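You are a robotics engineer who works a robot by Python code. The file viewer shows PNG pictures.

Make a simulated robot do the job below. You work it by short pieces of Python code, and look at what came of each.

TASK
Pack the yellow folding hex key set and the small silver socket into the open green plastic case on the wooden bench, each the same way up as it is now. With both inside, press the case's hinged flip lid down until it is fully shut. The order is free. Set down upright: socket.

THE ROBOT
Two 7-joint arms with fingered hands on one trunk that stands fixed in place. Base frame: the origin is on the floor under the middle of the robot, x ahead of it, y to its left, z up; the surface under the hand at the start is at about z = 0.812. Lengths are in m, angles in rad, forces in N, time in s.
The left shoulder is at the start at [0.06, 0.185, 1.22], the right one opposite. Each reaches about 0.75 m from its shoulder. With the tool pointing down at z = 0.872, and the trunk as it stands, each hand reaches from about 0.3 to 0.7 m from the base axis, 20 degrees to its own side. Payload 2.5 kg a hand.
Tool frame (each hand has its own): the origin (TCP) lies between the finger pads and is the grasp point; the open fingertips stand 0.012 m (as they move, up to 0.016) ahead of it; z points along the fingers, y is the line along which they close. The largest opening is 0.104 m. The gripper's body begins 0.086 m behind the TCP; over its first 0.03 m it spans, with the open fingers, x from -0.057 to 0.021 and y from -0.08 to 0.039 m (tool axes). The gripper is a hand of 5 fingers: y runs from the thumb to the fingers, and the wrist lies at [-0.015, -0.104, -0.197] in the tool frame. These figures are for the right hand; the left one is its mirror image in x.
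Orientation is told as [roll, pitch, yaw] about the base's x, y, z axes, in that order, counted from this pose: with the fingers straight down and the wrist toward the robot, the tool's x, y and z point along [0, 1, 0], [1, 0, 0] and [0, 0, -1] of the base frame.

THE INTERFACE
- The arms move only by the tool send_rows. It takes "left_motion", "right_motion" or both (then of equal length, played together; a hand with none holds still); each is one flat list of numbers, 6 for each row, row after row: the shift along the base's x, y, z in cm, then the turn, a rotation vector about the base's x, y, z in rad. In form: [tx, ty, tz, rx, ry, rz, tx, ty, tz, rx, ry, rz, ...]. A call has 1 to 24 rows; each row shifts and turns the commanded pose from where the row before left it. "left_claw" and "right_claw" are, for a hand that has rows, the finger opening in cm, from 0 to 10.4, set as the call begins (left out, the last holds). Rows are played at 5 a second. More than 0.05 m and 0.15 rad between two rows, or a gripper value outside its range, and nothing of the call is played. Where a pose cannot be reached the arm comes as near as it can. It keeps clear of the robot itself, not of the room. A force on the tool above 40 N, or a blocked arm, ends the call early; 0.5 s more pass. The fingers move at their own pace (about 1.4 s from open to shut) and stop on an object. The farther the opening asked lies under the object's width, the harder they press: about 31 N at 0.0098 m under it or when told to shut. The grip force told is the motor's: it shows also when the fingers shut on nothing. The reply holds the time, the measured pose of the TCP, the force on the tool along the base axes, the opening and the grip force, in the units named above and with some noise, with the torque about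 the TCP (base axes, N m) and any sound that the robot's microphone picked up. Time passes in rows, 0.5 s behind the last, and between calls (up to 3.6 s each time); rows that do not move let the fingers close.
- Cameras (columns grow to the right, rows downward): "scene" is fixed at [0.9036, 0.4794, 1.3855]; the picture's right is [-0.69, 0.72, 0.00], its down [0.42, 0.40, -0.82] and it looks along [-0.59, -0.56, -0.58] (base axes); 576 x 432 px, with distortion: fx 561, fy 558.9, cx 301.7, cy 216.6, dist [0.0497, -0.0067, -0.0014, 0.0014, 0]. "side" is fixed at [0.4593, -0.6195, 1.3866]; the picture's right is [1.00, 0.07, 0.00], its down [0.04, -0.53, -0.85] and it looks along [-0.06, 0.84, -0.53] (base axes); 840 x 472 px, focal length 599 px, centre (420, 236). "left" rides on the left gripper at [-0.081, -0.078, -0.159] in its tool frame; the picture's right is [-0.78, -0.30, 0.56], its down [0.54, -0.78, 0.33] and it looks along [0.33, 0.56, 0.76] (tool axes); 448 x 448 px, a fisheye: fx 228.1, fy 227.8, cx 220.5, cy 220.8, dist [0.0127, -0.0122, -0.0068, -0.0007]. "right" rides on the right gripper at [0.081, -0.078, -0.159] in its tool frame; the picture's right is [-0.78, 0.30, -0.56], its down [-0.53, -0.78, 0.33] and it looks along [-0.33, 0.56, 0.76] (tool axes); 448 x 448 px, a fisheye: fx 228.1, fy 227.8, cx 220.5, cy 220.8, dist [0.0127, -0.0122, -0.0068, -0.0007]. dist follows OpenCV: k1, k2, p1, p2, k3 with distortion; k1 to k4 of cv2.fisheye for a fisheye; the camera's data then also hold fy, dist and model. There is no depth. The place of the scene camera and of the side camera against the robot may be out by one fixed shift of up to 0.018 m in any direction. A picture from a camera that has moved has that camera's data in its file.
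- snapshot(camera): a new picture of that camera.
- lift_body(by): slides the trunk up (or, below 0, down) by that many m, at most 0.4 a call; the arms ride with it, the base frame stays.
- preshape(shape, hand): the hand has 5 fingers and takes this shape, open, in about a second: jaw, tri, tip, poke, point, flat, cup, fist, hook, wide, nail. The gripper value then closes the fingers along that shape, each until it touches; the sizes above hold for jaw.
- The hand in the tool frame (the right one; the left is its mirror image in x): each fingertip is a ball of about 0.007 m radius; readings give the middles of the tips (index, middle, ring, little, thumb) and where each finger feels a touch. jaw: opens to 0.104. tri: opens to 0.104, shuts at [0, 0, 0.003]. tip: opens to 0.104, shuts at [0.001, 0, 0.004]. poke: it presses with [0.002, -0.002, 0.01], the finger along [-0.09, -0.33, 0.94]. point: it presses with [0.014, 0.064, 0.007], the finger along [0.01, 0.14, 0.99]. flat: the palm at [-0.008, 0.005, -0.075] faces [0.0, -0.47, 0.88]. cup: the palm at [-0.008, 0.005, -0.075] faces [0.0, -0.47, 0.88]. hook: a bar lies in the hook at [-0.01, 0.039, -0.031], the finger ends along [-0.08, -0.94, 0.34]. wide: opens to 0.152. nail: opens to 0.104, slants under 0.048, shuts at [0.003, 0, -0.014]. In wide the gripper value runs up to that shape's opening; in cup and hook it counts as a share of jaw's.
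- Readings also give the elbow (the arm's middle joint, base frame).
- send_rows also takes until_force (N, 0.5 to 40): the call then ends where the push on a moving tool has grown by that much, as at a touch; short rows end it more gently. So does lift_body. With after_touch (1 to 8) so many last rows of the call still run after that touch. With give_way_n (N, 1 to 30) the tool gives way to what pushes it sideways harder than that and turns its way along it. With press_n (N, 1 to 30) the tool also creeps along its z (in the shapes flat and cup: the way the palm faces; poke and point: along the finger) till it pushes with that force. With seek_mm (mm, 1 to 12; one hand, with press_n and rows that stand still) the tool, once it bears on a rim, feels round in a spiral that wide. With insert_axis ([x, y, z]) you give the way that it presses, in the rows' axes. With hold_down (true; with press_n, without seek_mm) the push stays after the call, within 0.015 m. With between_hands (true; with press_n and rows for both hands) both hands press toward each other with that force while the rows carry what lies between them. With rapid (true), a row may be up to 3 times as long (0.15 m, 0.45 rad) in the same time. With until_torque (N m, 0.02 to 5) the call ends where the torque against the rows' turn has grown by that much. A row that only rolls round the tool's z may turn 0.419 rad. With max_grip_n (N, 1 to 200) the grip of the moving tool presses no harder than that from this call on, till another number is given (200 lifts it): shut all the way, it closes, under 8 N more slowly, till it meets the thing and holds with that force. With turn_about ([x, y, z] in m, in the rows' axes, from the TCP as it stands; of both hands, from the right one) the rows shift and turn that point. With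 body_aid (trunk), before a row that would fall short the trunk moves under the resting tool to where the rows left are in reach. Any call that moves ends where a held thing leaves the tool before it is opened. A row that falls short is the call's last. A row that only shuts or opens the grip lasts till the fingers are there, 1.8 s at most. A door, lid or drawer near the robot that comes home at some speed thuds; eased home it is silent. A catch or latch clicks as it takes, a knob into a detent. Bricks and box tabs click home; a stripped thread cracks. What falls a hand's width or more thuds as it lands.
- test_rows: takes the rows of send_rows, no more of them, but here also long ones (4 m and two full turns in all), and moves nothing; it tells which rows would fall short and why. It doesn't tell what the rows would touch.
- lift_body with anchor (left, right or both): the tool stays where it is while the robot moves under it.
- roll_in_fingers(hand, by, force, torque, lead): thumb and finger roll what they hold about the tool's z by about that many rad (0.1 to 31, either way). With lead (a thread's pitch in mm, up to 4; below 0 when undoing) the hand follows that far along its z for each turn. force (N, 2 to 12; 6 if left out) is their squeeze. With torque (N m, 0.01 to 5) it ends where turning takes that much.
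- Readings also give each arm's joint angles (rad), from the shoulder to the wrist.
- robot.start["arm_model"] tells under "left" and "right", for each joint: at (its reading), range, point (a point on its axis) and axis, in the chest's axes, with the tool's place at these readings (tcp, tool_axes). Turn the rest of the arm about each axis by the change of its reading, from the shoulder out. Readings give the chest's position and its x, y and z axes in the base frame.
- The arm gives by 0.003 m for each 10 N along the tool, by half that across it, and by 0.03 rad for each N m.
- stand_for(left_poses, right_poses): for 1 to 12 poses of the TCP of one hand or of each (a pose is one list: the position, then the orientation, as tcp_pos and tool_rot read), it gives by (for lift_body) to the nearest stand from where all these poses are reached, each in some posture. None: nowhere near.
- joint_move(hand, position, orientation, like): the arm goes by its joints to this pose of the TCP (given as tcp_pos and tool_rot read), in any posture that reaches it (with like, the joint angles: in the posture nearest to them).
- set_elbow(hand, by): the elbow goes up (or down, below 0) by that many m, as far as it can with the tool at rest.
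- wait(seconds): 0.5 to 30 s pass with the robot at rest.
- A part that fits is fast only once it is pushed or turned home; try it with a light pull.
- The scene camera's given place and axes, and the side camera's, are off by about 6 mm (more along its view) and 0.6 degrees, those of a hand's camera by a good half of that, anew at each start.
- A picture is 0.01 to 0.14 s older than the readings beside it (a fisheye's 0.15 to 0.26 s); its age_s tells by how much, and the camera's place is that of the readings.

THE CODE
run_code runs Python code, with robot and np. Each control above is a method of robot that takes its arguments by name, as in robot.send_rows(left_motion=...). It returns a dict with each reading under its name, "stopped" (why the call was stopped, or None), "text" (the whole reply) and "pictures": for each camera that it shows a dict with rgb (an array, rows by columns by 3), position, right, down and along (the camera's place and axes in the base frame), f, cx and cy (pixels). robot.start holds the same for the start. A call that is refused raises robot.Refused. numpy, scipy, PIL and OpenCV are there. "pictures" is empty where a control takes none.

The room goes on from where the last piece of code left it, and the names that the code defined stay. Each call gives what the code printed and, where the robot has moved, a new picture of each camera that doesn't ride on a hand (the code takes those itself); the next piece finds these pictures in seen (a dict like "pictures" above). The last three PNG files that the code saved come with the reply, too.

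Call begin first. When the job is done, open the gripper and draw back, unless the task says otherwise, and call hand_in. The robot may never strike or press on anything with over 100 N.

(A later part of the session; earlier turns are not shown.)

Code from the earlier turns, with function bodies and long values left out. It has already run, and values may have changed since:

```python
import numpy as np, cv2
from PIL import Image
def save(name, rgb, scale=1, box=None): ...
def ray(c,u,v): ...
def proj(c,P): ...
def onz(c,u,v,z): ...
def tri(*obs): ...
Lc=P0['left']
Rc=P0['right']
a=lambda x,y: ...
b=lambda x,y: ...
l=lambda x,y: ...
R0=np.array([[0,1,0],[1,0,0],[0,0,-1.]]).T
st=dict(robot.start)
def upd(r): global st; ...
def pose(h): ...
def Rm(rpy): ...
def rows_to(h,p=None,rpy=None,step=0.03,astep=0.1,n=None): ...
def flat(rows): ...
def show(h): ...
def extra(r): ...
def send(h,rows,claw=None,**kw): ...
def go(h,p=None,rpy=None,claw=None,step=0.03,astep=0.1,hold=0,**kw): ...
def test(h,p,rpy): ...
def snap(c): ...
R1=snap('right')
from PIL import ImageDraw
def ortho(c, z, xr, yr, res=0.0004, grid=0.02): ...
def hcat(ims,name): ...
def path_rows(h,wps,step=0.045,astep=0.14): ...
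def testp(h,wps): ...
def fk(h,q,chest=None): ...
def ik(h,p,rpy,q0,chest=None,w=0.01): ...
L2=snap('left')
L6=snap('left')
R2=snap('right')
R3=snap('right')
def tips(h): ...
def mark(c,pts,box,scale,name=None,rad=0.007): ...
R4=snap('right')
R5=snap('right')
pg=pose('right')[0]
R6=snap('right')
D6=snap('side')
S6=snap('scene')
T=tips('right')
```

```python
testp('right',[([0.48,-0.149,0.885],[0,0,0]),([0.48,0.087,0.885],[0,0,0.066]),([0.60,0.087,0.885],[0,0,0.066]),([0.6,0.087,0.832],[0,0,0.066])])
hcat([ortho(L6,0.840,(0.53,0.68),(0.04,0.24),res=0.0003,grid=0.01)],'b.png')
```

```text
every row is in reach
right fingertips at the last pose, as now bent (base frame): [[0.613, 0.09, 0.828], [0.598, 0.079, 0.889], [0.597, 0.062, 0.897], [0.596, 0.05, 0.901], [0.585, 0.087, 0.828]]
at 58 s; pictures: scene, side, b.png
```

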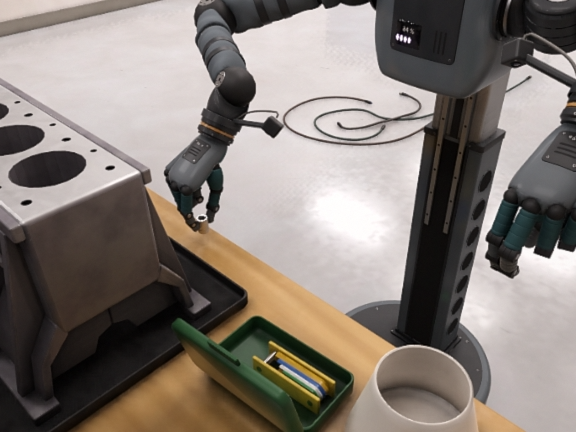

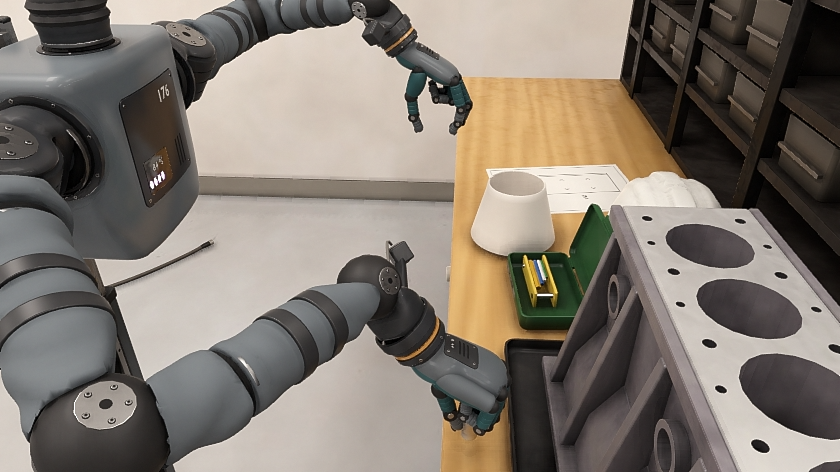

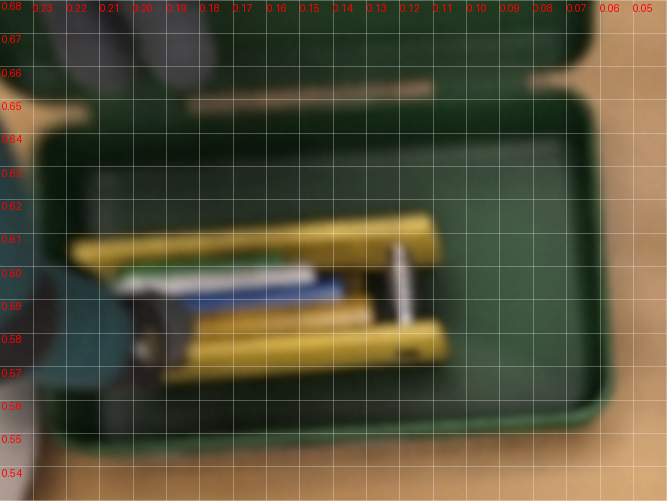

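```python
go('right',[0.48,-0.149,0.885],[0,0,0],step=0.012)
go('right',[0.485,0.086,0.885],[0,0,0.066],step=0.018,hold=1)
go('right',[0.60,0.086,0.875],[0,0,0.066],step=0.015,hold=2)
R7=snap('right');D6=snap('side');S6=snap('scene')
p=pose('right')[0]
mark(R7,[np.array([p[0]+.001,p[1],0.816])],(100,130,340,370),4,'r.png',rad=0.0085)
save('b.png',S6['rgb'],4,(160,230,400,432))
hcat([ortho(R7,0.840,(0.53,0.68),(0.04,0.24),res=0.0003,grid=0.01)],'a.png')
```

```text
right t 59.1 pos [ 0.4782 -0.1479  0.8848] rot [-0.002 -0.001 -0.001] F [-0.3, -1.1, -0.1] T [-0.02, -0.05, 0.01] w 0.0148 gf 6.4 stopped None
   > right_touch: [[0.0006, 0.01, 0.0043], -, -, -, [0.0006, -0.0082, 0.0028]]
   > right joints allow a turn about the tool's z of: [2.793, -0.698]
right t 62.2 pos [0.4863 0.0857 0.8851] rot [ 0.007 -0.008  0.068] F [0.0, -0.2, 0.3] T [0.02, 0.0, -0.02] w 0.0147 gf 5.7 stopped None
   > right_touch: [[0.0022, 0.0102, 0.0035], -, -, -, [0.0002, -0.0079, 0.0033]]
   > right joints allow a turn about the tool's z of: [0.873, -0.873]
right t 64.9 pos [0.6001 0.0855 0.8739] rot [0.    0.004 0.069] F [0.2, -0.6, -0.3] T [-0.01, 0.02, 0.0] w 0.0153 gf 6.0 stopped None
   > left_mean force: [0.02, 0.06, 0.03]
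   > right_mean force: [0.26, -0.06, -0.63]
   > right_touch: [[0.0006, 0.0089, 0.0044], -, -, -, [0.0014, -0.0093, 0.0029]]
   > right joints allow a turn about the tool's z of: [0.175, -0.524]
at 65 s; pictures: scene, side, r.png, b.png, a.png
```

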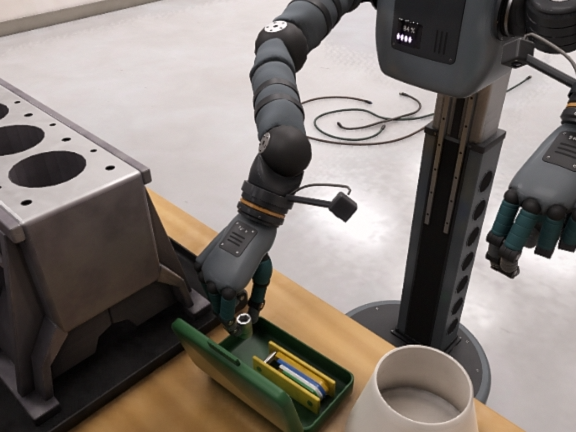

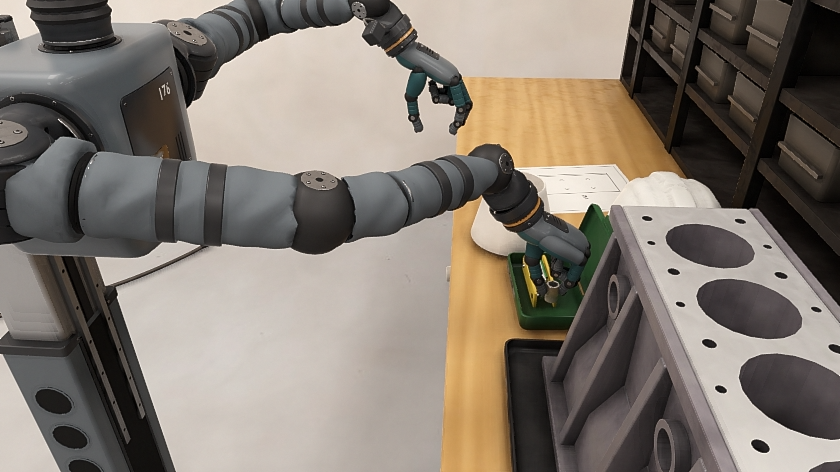

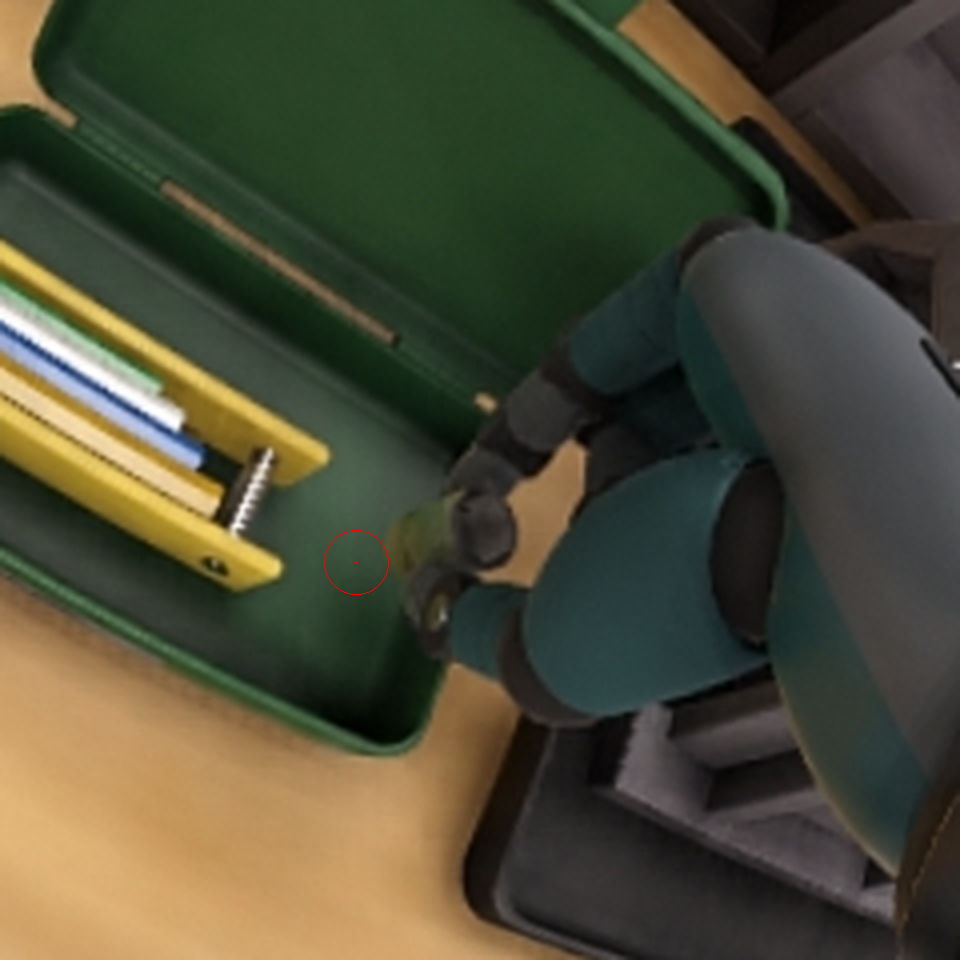

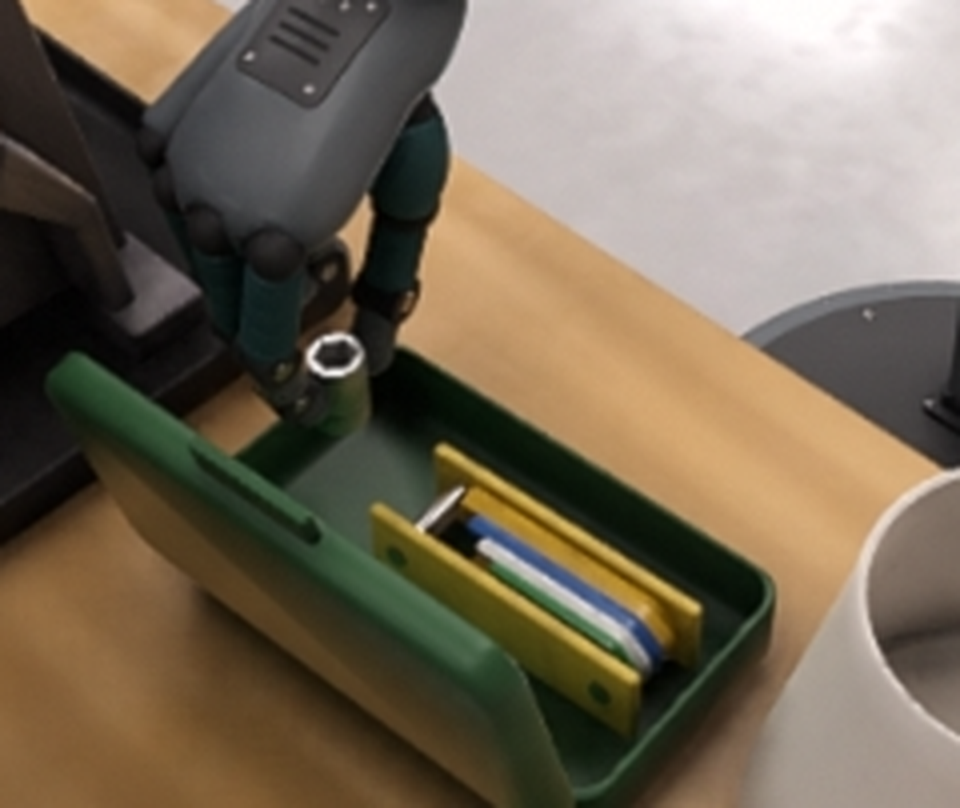

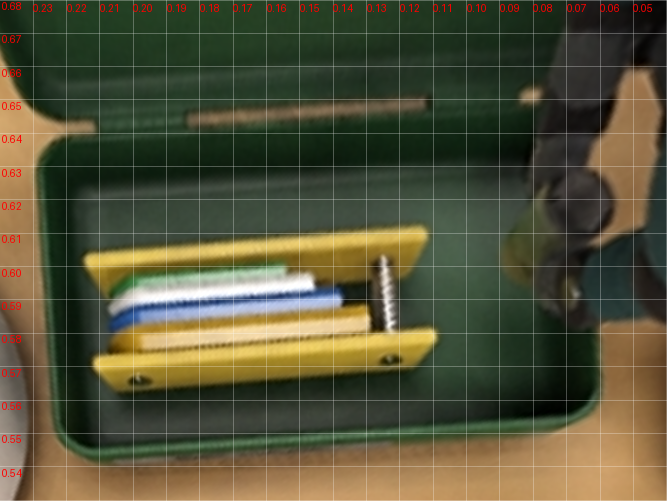

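```python
def cyl(c,base,h=0.025,r=0.0087,box=(185,235,245,295),scale=10,axis=(0,0,1)):
    rgb=(np.clip((c['rgb']/255.)**0.6,0,1)*255).astype(np.uint8)
    im=Image.fromarray(rgb).crop(box); im=im.resize((im.width*scale,im.height*scale),Image.LANCZOS); d=ImageDraw.Draw(im)
    if base is not None:
      for z in (0,h):
        for t in np.linspace(0,2*np.pi,24):
            u,v=proj(c,np.array(base)+[r*np.cos(t),r*np.sin(t),0]+z*np.array(axis))
            u=(u+.5-box[0])*scale; v=(v+.5-box[1])*scale; d.ellipse([u-1,v-1,u+1,v+1],fill=(255,0,0))
    return im
off=np.array([0.0,0.0005,-0.0195])
hcat([cyl(R5,pg+off),cyl(R7,pose('right')[0]+off)],'a.png')
hcat([cyl(S6,None,box=(225,300,265,350)),cyl(D6,None,box=(530,265,580,315))],'b.png')
```

```text
at 65 s; pictures: a.png, b.png
```

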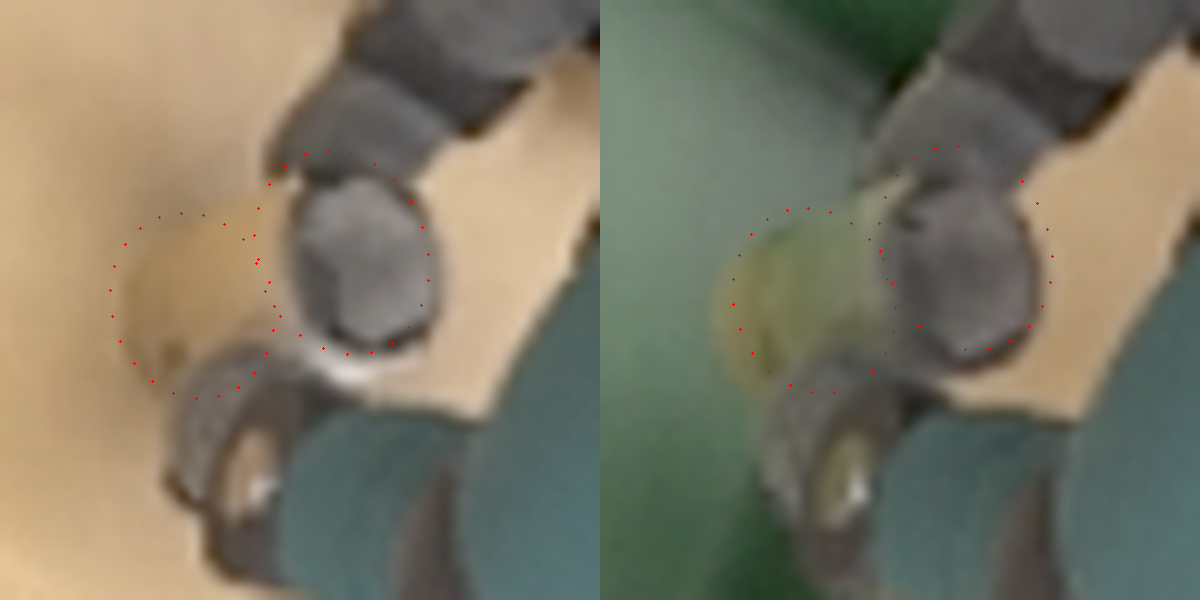

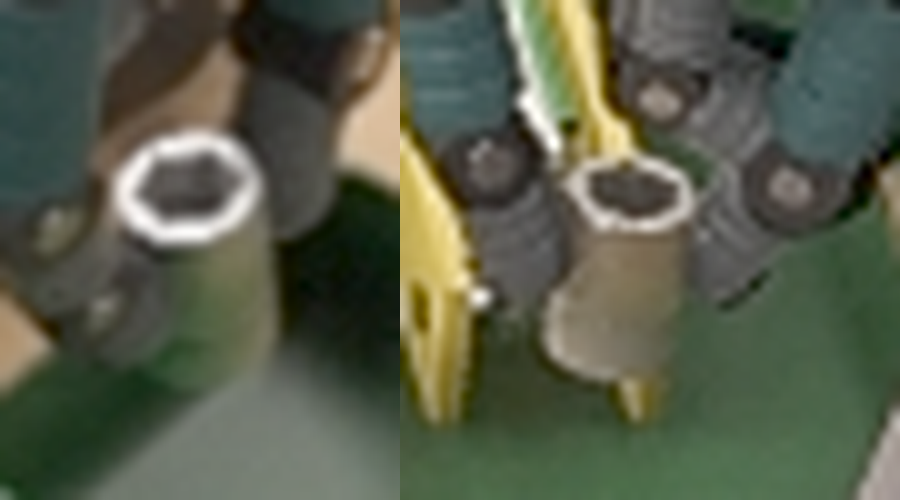

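```python
go('right',[0.599,0.087,0.843],[0,0,0.066],step=0.005,until_force=2.5)
if not st['stopped']:
    r=send('right',[[0,0,-0.08,0,0,0]]*14,until_force=1.5)
r=upd(robot.wait(seconds=0.6)); show('right'); extra(r)
R8=snap('right');D6=snap('side');S6=snap('scene')
hcat([cyl(R7,None),cyl(R8,None)],'a.png')
hcat([cyl(S6,None,box=(215,300,285,370)),cyl(D6,None,box=(515,270,585,340))],'b.png')
save('r.png',R8['rgb'],4,(100,130,340,370))
```

```text
right t 66.7 pos [0.5986 0.0861 0.8427] rot [0.    0.004 0.071] F [0.1, 0.3, -0.3] T [0.01, -0.02, -0.01] w 0.0153 gf 6.0 stopped None
   > right_touch: [[0.0013, 0.01, 0.0042], -, -, -, [-0.0003, -0.0087, 0.0032]]
   > right joints allow a turn about the tool's z of: [0.175, -0.524]
right t 69.5 pos [0.5974 0.0874 0.8357] rot [0.    0.004 0.071] F [-0.5, 0.3, 0.2] T [0.04, 0.01, 0.01] w 0.0151 gf 5.6 stopped stopped in row 11 (right hand): the force on the tool changed by as much as was asked; the commanded pose now lies on the row's line, as far along as the tool got
   > right_touch: [[0.0016, 0.0084, 0.004], -, -, -, [-0.0004, -0.0089, 0.0023]]
   > right joints allow a turn about the tool's z of: [0.175, -0.524]
   > stopped in row 11 (right hand): the force on the tool changed by as much as was asked; the commanded pose now lies on the row's line, as far along as the tool got
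right t 70.0 pos [0.5976 0.087  0.8358] rot [0.    0.004 0.071] F [-1.1, -0.9, 0.2] T [0.04, 0.0, 0.0] w 0.0143 gf 5.9 stopped None
   > left_mean force: [-0.13, -0.09, -0.28]
   > right_mean force: [-0.05, 0.08, 0.72]
   > right_touch: [[0.0011, 0.009, 0.0036], -, -, -, [-0.0002, -0.009, 0.0028]]
at 70 s; pictures: scene, side, a.png, b.png, r.png
```

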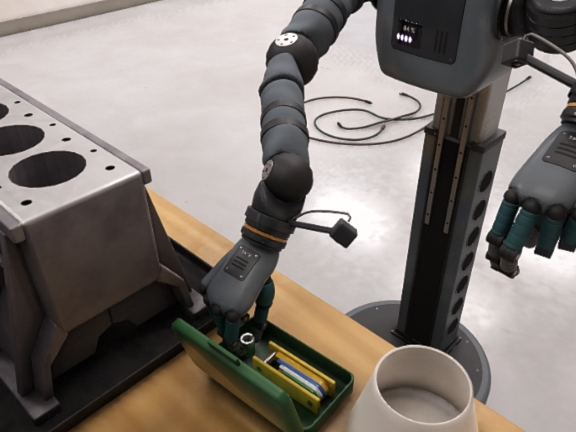

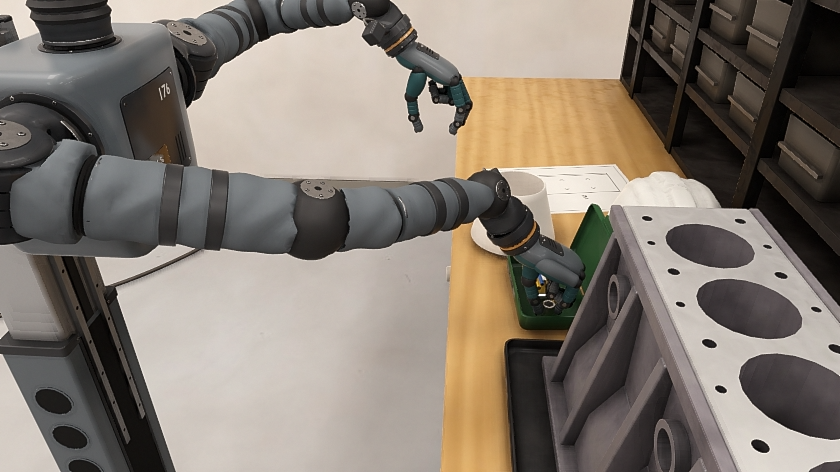

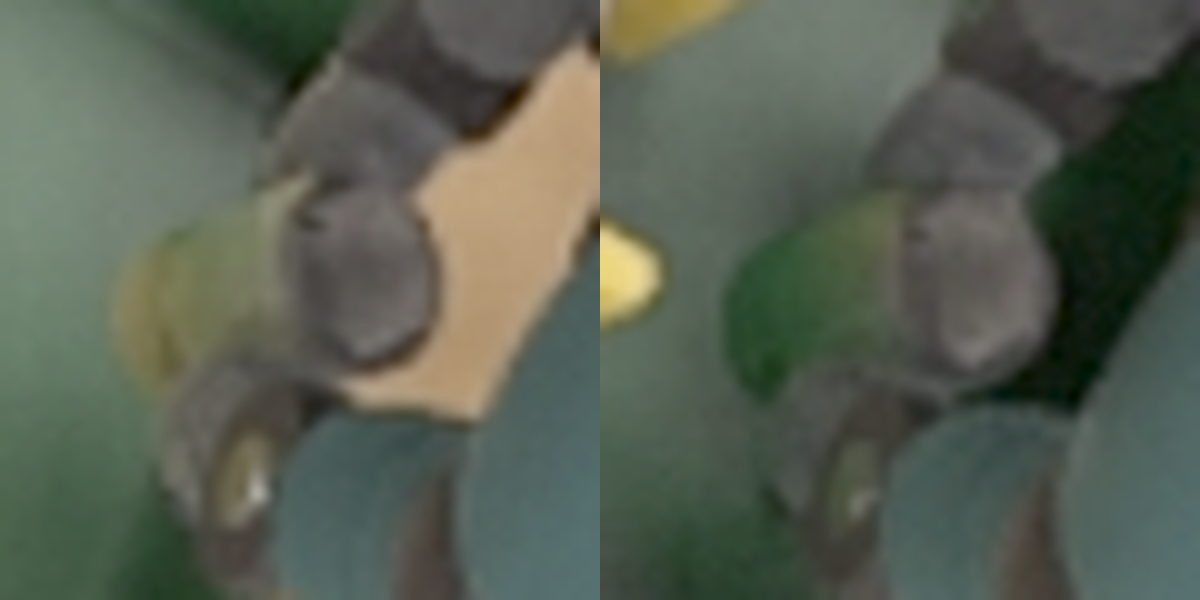

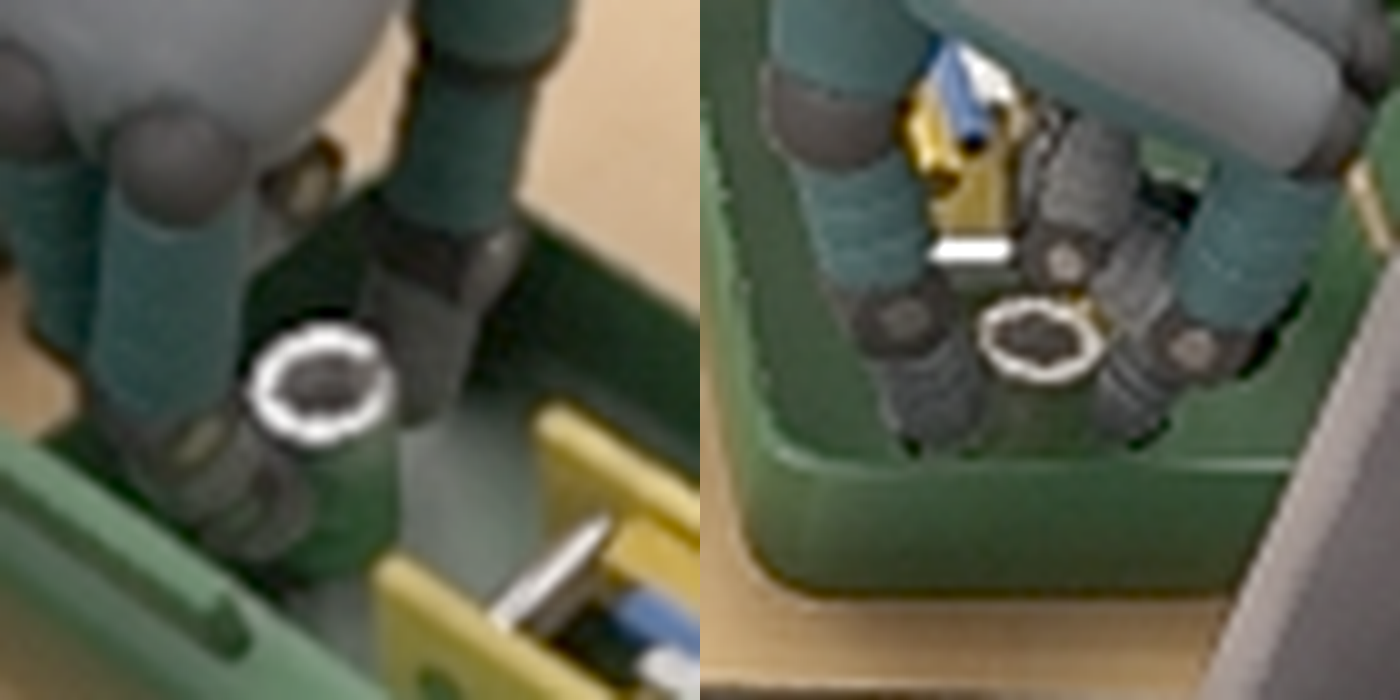

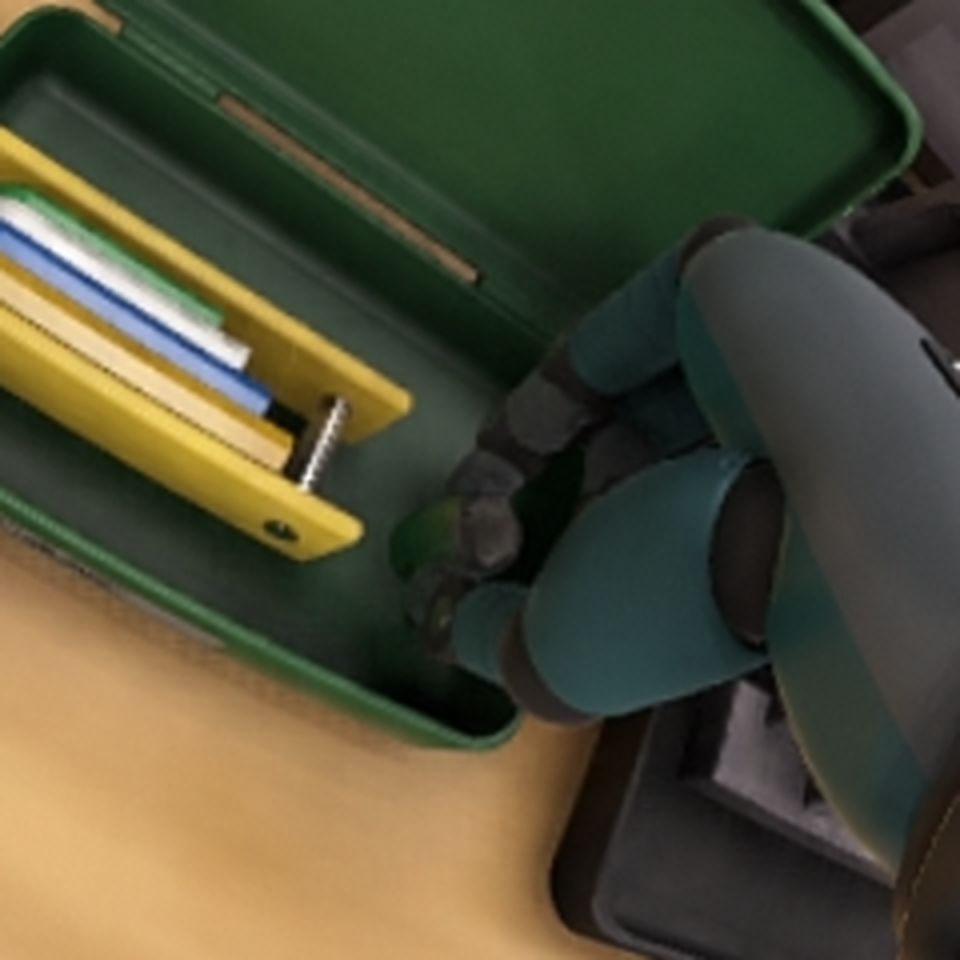

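```python
r=send('right',[[0]*6]*5,claw=3.0)
R9=snap('right')
r=send('right',[[0,0,0.5,0,0,0]]*6+[[0,0,1.5,0,0,0]]*3+[[0]*6]*2)
R10=snap('right');D6=snap('side');S6=snap('scene')
hcat([cyl(S6,None,box=(215,300,285,370)),cyl(D6,None,box=(515,270,585,340))],'b.png')
save('r.png',R10['rgb'],4,(60,110,300,350))
```

```text
right t 72.0 pos [0.5977 0.0871 0.8355] rot [0.    0.004 0.071] F [0.2, 0.1, 0.1] T [-0.03, -0.02, -0.02] w 0.0306 gf 0.0 stopped None
   > left_mean force: [-0.12, -0.17, 0.18]
   > right_mean force: [-0.18, -0.01, 0.35]
   > right joints allow a turn about the tool's z of: [0.175, -0.524]
right t 74.3 pos [0.597  0.0884 0.9123] rot [0.    0.004 0.071] F [0.0, 0.1, 0.4] T [-0.02, -0.02, 0.02] w 0.0306 gf 0.0 stopped None
   > left_mean force: [0.28, -0.16, -0.11]
   > right_mean force: [0.02, 0.03, 0.18]
   > right joints allow a turn about the tool's z of: [0.349, -0.524]
at 74 s; pictures: scene, side, b.png, r.png
```

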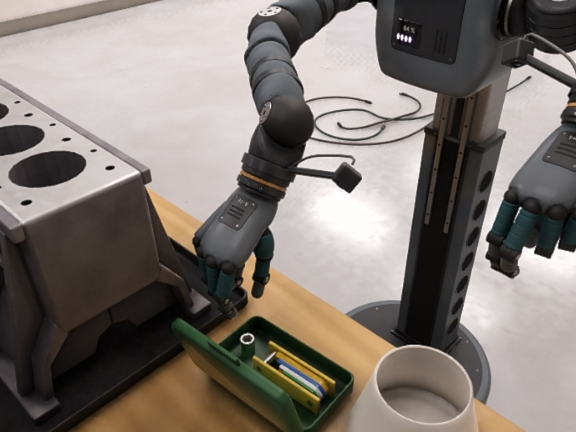

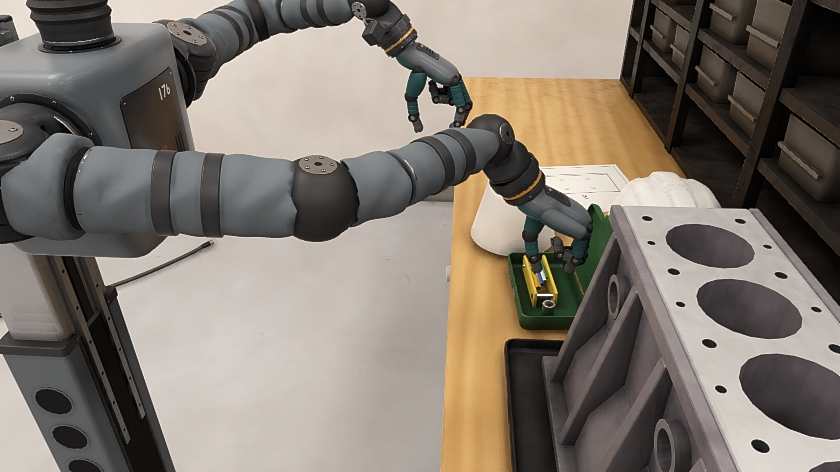

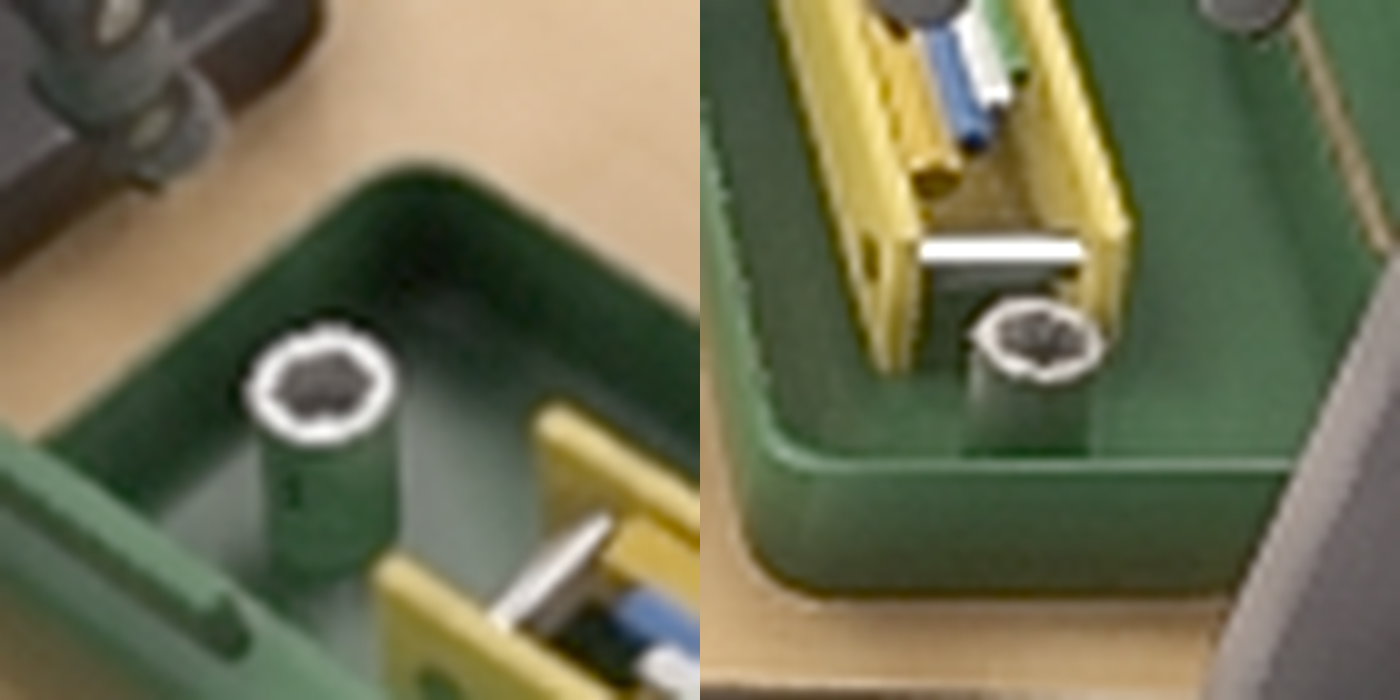

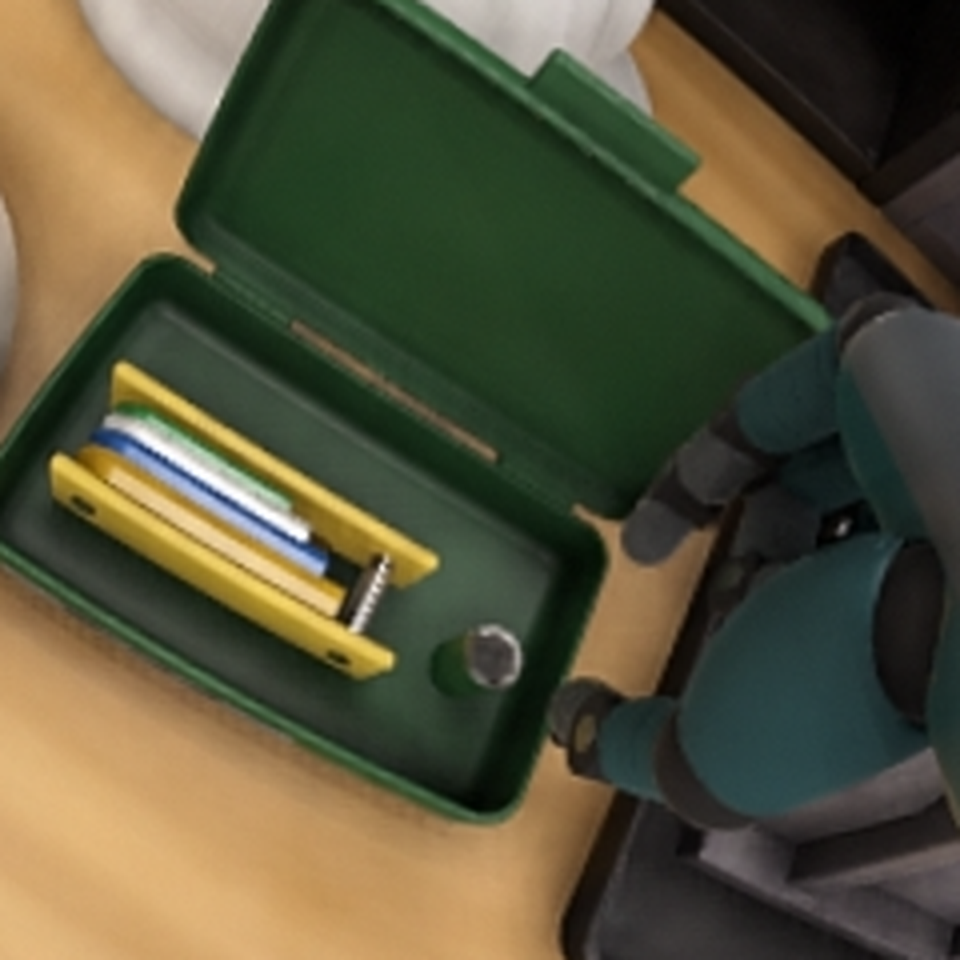

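```python
go('right',[0.55,0.06,0.96],[0,0,0.066],hold=2)
Ra=snap('right')
go('right',[0.47,-0.02,0.90],[0,0,0.066],hold=2)
Rb=snap('right')
def gam(c,g=0.7):
    d=dict(c); d['rgb']=(np.clip((c['rgb']/255.)**g,0,1)*255).astype(np.uint8); return d
save('a.png',gam(Ra)['rgb'],4,(40,60,290,310)); save('b.png',gam(Rb)['rgb'],4,(20,0,270,250))
```

```text
right t 76.1 pos [0.551  0.0567 0.959 ] rot [-0.003  0.     0.064] F [-0.5, -0.3, 0.1] T [0.02, -0.01, -0.01] w 0.0306 gf 0.1 stopped None
   > left_mean force: [-0.09, 0.12, 0.24]
   > right_mean force: [-0.16, -0.14, -0.1]
   > right joints allow a turn about the tool's z of: [0.873, -0.698]
right t 77.7 pos [ 0.4693 -0.018   0.8992] rot [-0.002 -0.006  0.065] F [0.8, -0.2, 0.5] T [0.0, 0.01, -0.01] w 0.0306 gf 0.0 stopped None
   > left_mean force: [-0.37, 0.09, 0.05]
   > right_mean force: [-0.07, -0.07, 0.25]
   > right joints allow a turn about the tool's z of: [2.094, -0.873]
at 78 s; pictures: scene, side, a.png, b.png
```

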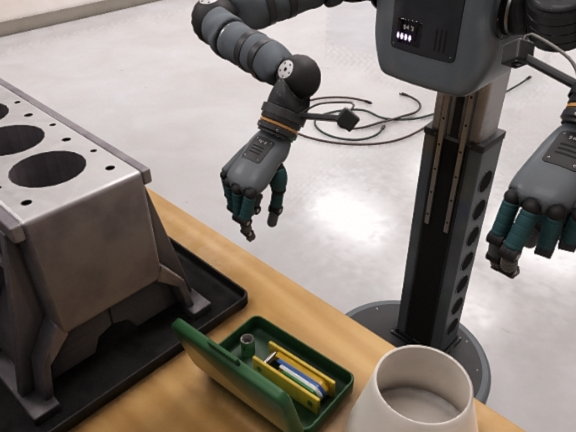

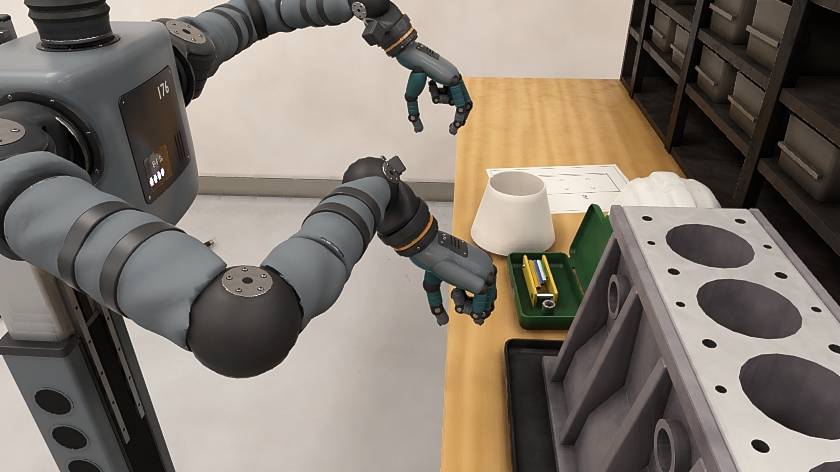

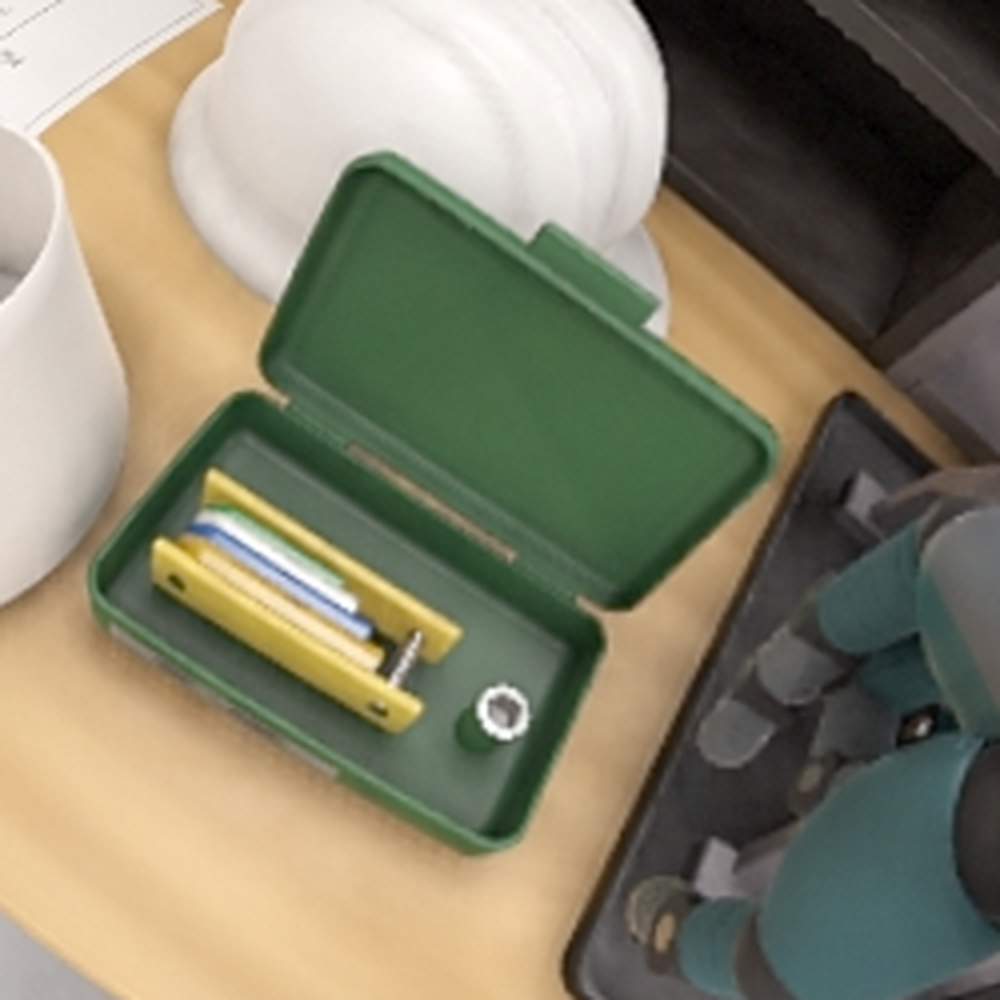

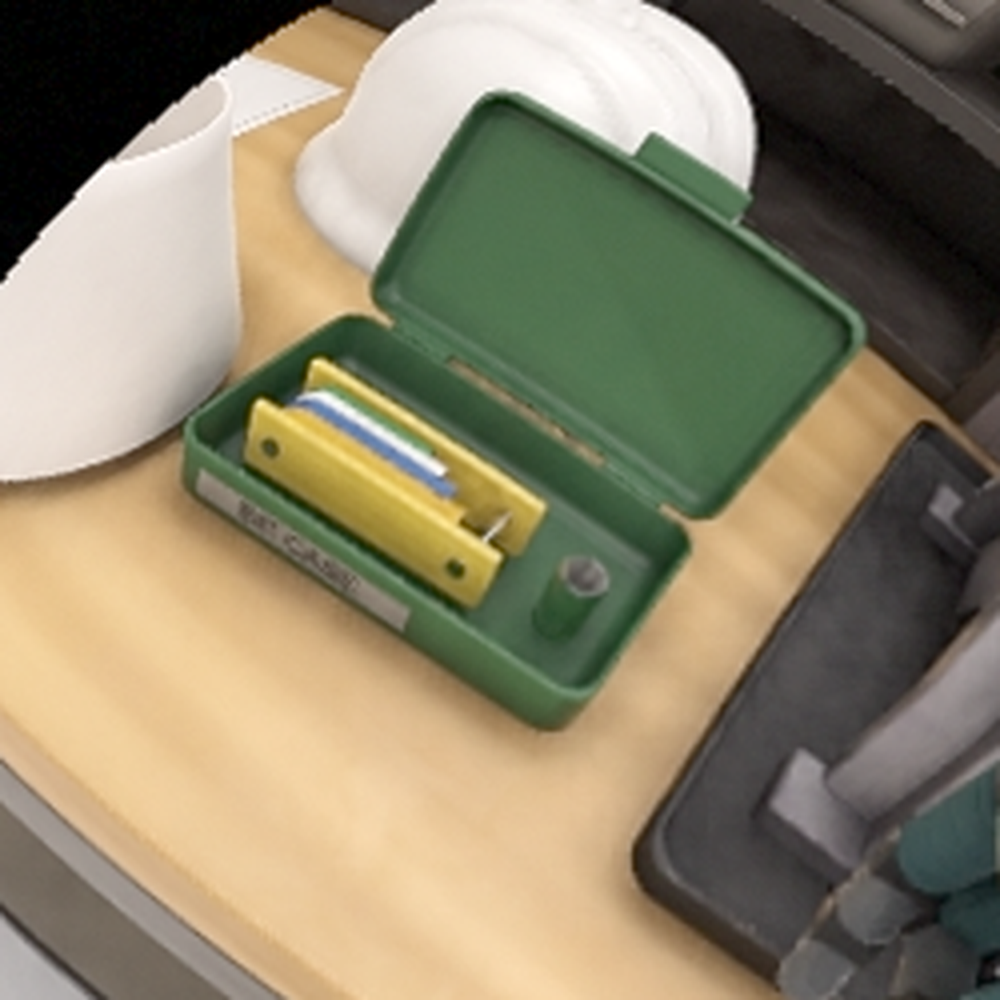

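```python
A=lambda x,y:(Ra,40+x/4-.5,60+y/4-.5)
B=lambda x,y:(Rb,20+x/4-.5,0+y/4-.5)
C=lambda x,y:(R10,60+x/4-.5,110+y/4-.5)
E=lambda x,y:(L6,100+x/3-.5,100+y/3-.5)
F=lambda x,y:(L2,x/2-.5,y/2-.5)
pts={
'tab+y top':[A(549,223),B(652,132),C(560,50),E(220,218),F(283,194)],
'tab-y top':[A(660,302),B(752,200),C(700,160),E(315,138),F(331,145)],
'gap+y':[A(350,450),B(450,362),C(293,326),E(392,417),F(388,321)],
'gap-y':[A(515,556),B(603,461),C(496,457),E(537,326),F(468,257)],
'hinge out+y':[A(288,402),B(392,322),C(212,269)],
'hinge out-y':[A(580,601),B(663,507),C(577,509)],
'lid corner+y':[A(355,165),B(487,98)],
'lid corner-y':[A(772,460),B(862,335)],
'hex a':[A(158,540),B(260,400),C(58,455)],
'hex b':[A(460,630),B(545,505),C(437,562)],
'socket':[A(503,712),B(585,577),C(494,657)],
'case corner -y':[A(495,848),B(570,695),C(500,820)],
'case corner +y':[A(92,580),B(188,428)],
}
Q={}
for k,o in pts.items():
    p,e=tri(*o); Q[k]=p; print(k,p,np.round(e,4))
    if len(o)>3: print('    right only',tri(*o[:3])[0])
for o in (A(172,160),A(200,235),A(270,295),B(297,190),B(360,268),A(665,300)): print('helmet brim',onz(*o,0.818))
hcat([ortho(c,0.818,(0.62,0.95),(0.05,0.40),res=0.0007) for c in (Rc,Lc)],'a.png')
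```

```text
tab+y top [0.6833 0.1718 0.945 ] [0.0014 0.003  0.0022 0.0031 0.0032]
    right only [0.6852 0.173  0.9414]
tab-y top [0.6873 0.1303 0.9445] [0.0012 0.0038 0.0027 0.003  0.0043]
    right only [0.6918 0.1309 0.9388]
gap+y [0.6477 0.1839 0.8386] [0.0014 0.0027 0.0035 0.003  0.0044]
    right only [0.6484 0.1856 0.8341]
gap-y [0.6542 0.1129 0.8369] [0.0001 0.001  0.0025 0.0019 0.002 ]
    right only [0.6542 0.1132 0.8353]
hinge out+y [0.6462 0.2151 0.836 ] [0.0017 0.0001 0.0016]
hinge out-y [0.6554 0.0836 0.8357] [0.0011 0.0007 0.0005]
lid corner+y [0.6725 0.2327 0.9245] [0.0001 0.0001]
lid corner-y [0.6827 0.0706 0.9276] [0.0006 0.0006]
hex a [0.5743 0.2138 0.8378] [0.0008 0.0005 0.0012]
hex b [0.6135 0.1141 0.8386] [0.0015 0.0003 0.0014]
socket [0.599  0.0864 0.8377] [0.0009 0.0003 0.0009]
case corner -y [0.5581 0.0647 0.8362] [0.0011 0.0005 0.0012]
case corner +y [0.5518 0.2236 0.8328] [0.0006 0.0006]
helmet brim [0.7199 0.3473 0.818 ]
helmet brim [0.6967 0.3039 0.818 ]
helmet brim [0.6944 0.2595 0.818 ]
helmet brim [0.7081 0.3359 0.818 ]
helmet brim [0.6846 0.265  0.818 ]
helmet brim [0.8492 0.1269 0.818 ]
at 78 s; pictures: a.png
```

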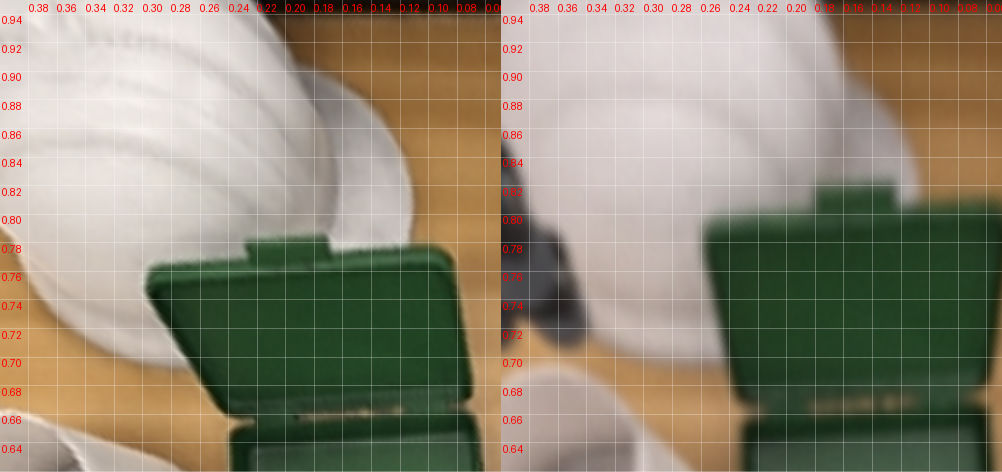

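```python
go('right',[0.44,-0.13,0.93],[0,0,0.0],hold=1)
YAW=0.068
H=np.array([0.651,0.149,0.837]); ex=np.array([np.cos(YAW),np.sin(YAW),0]); ez=np.array([0,0,1.]); ey=np.cross(ez,ex)
def U(phi): return -np.cos(phi)*ex+np.sin(phi)*ez
def N(phi): return np.sin(phi)*ex+np.cos(phi)*ez
def lidpose(phi_deg,pitch,w,rf=0.086,nf=0.019):
    phi=np.radians(phi_deg); rpy=[0,pitch,YAW]; Rt=Rm(rpy).as_matrix()@R0
    Pf=H+rf*U(phi)+nf*N(phi)
    return Pf-Rt@np.array([0,w/2+0.007,0.004]),rpy
def inlid(P,phi_deg):
    phi=np.radians(phi_deg); return np.array([(P-H)@U(phi),(P-H)@N(phi),(P-H)@ey])
wps=[([0.55,0.16,1.02],[0,-0.15,YAW]),([0.683,0.151,0.975],[0,-0.15,YAW]),([0.683,0.151,0.92],[0,-0.15,YAW])]
for ph,pt in ((106,-.15),(90,-.2),(70,-.3),(50,-.5),(30,-.7),(10,-.8)):
    p,rpy=lidpose(ph,pt,0.03); wps.append((p,rpy)); Rt=Rm(rpy).as_matrix()@R0
    print(ph,p,inlid(p+Rt@np.array([0,-0.022,0.003]),ph))
testp('left',wps)
```

```text
right t 79.2 pos [ 0.4413 -0.1307  0.9316] rot [-0.001  0.003  0.002] F [-0.2, -0.2, 0.6] T [0.03, -0.02, -0.01] w 0.0306 gf 0.0 stopped None
   > right joints allow a turn about the tool's z of: [5.236, -0.698]
106 [0.6706 0.1503 0.9151] [ 0.0686 -0.0214  0.    ]
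90 [0.6477 0.1488 0.9225] [ 0.0782 -0.0243  0.    ]
70 [0.6173 0.1467 0.9216] [ 0.0892 -0.0249 -0.    ]
50 [0.5892 0.1448 0.9081] [ 0.0956 -0.0239 -0.    ]
30 [0.5668 0.1433 0.8853] [ 0.1019 -0.022  -0.    ]
10 [0.5516 0.1422 0.8577] [ 0.1115 -0.0168  0.    ]
every row is in reach
left fingertips at the last pose, as now bent (base frame): [[0.574, 0.133, 0.876], [0.573, 0.149, 0.876], [0.505, 0.162, 0.892], [0.499, 0.172, 0.896], [0.533, 0.138, 0.836]]
at 79 s; pictures: scene, side
```

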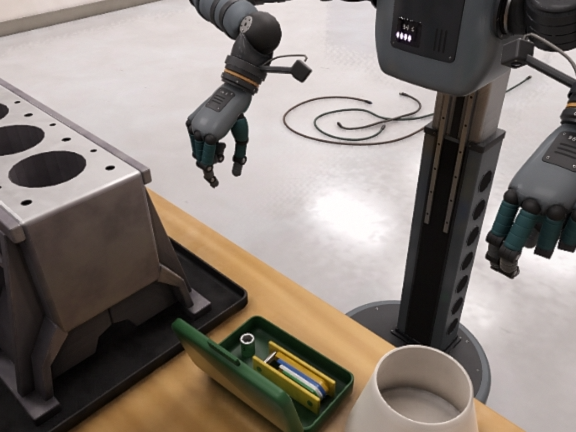

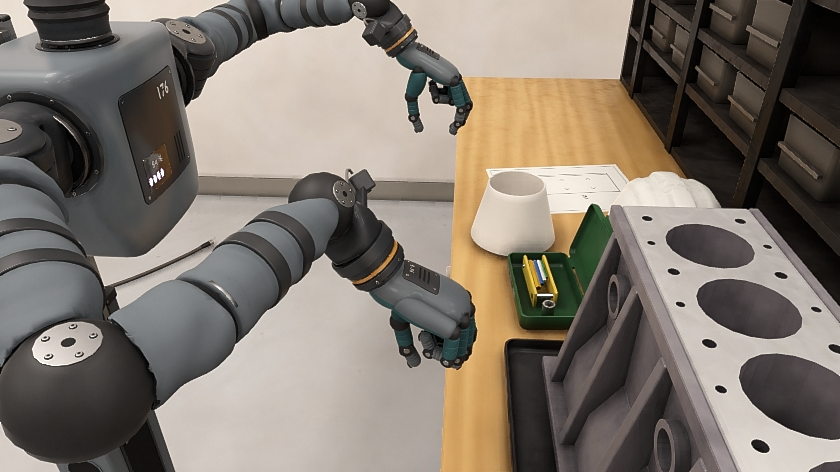

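```python
go('left',[0.55,0.16,1.02],[0,-0.15,YAW],claw=3.8)
go('left',[0.683,0.151,0.97],[0,-0.15,YAW],step=0.02,hold=2)
print(tips('left'))
def views(tag='',sb=(470,130,670,350)):
    global Lv,Rv,Dv,Sv
    Lv=snap('left');Rv=snap('right');Dv=snap('side');Sv=snap('scene')
    hcat([Image.fromarray(gam(Lv)['rgb']).crop((110,110,370,370)).resize((780,780),Image.LANCZOS),Image.fromarray(gam(Rv)['rgb']).crop((0,0,195,195)).resize((780,780),Image.LANCZOS)],'a.png')
    hcat([Image.fromarray(gam(Dv)['rgb']).crop(sb).resize((700,770),Image.LANCZOS),Image.fromarray(gam(Sv)['rgb']).crop((150,212,370,432)).resize((770,770),Image.LANCZOS)],'b.png')
views()
```

```text
left t 81.2 pos [0.5496 0.1586 1.0214] rot [ 0.007 -0.147  0.064] F [0.0, -0.2, 0.4] T [-0.01, 0.01, 0.0] w 0.0393 gf 0.0 stopped None
   > left joints allow a turn about the tool's z of: [2.094, -2.094]
left t 83.6 pos [0.6837 0.1513 0.9696] rot [-0.006 -0.152  0.075] F [0.4, -0.5, 0.5] T [0.01, 0.02, 0.0] w 0.0393 gf 0.0 stopped None
   > left_mean force: [0.41, -0.31, -0.13]
   > right_mean force: [0.11, 0.23, -0.01]
   > left joints allow a turn about the tool's z of: [0.698, -0.698]
[[0.711  0.1452 0.9697]
 [0.7095 0.1614 0.9691]
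 [0.6667 0.1756 1.0229]
 [0.6639 0.187  1.0295]
 [0.657  0.1489 0.9623]]
at 84 s; pictures: scene, side, a.png, b.png
```

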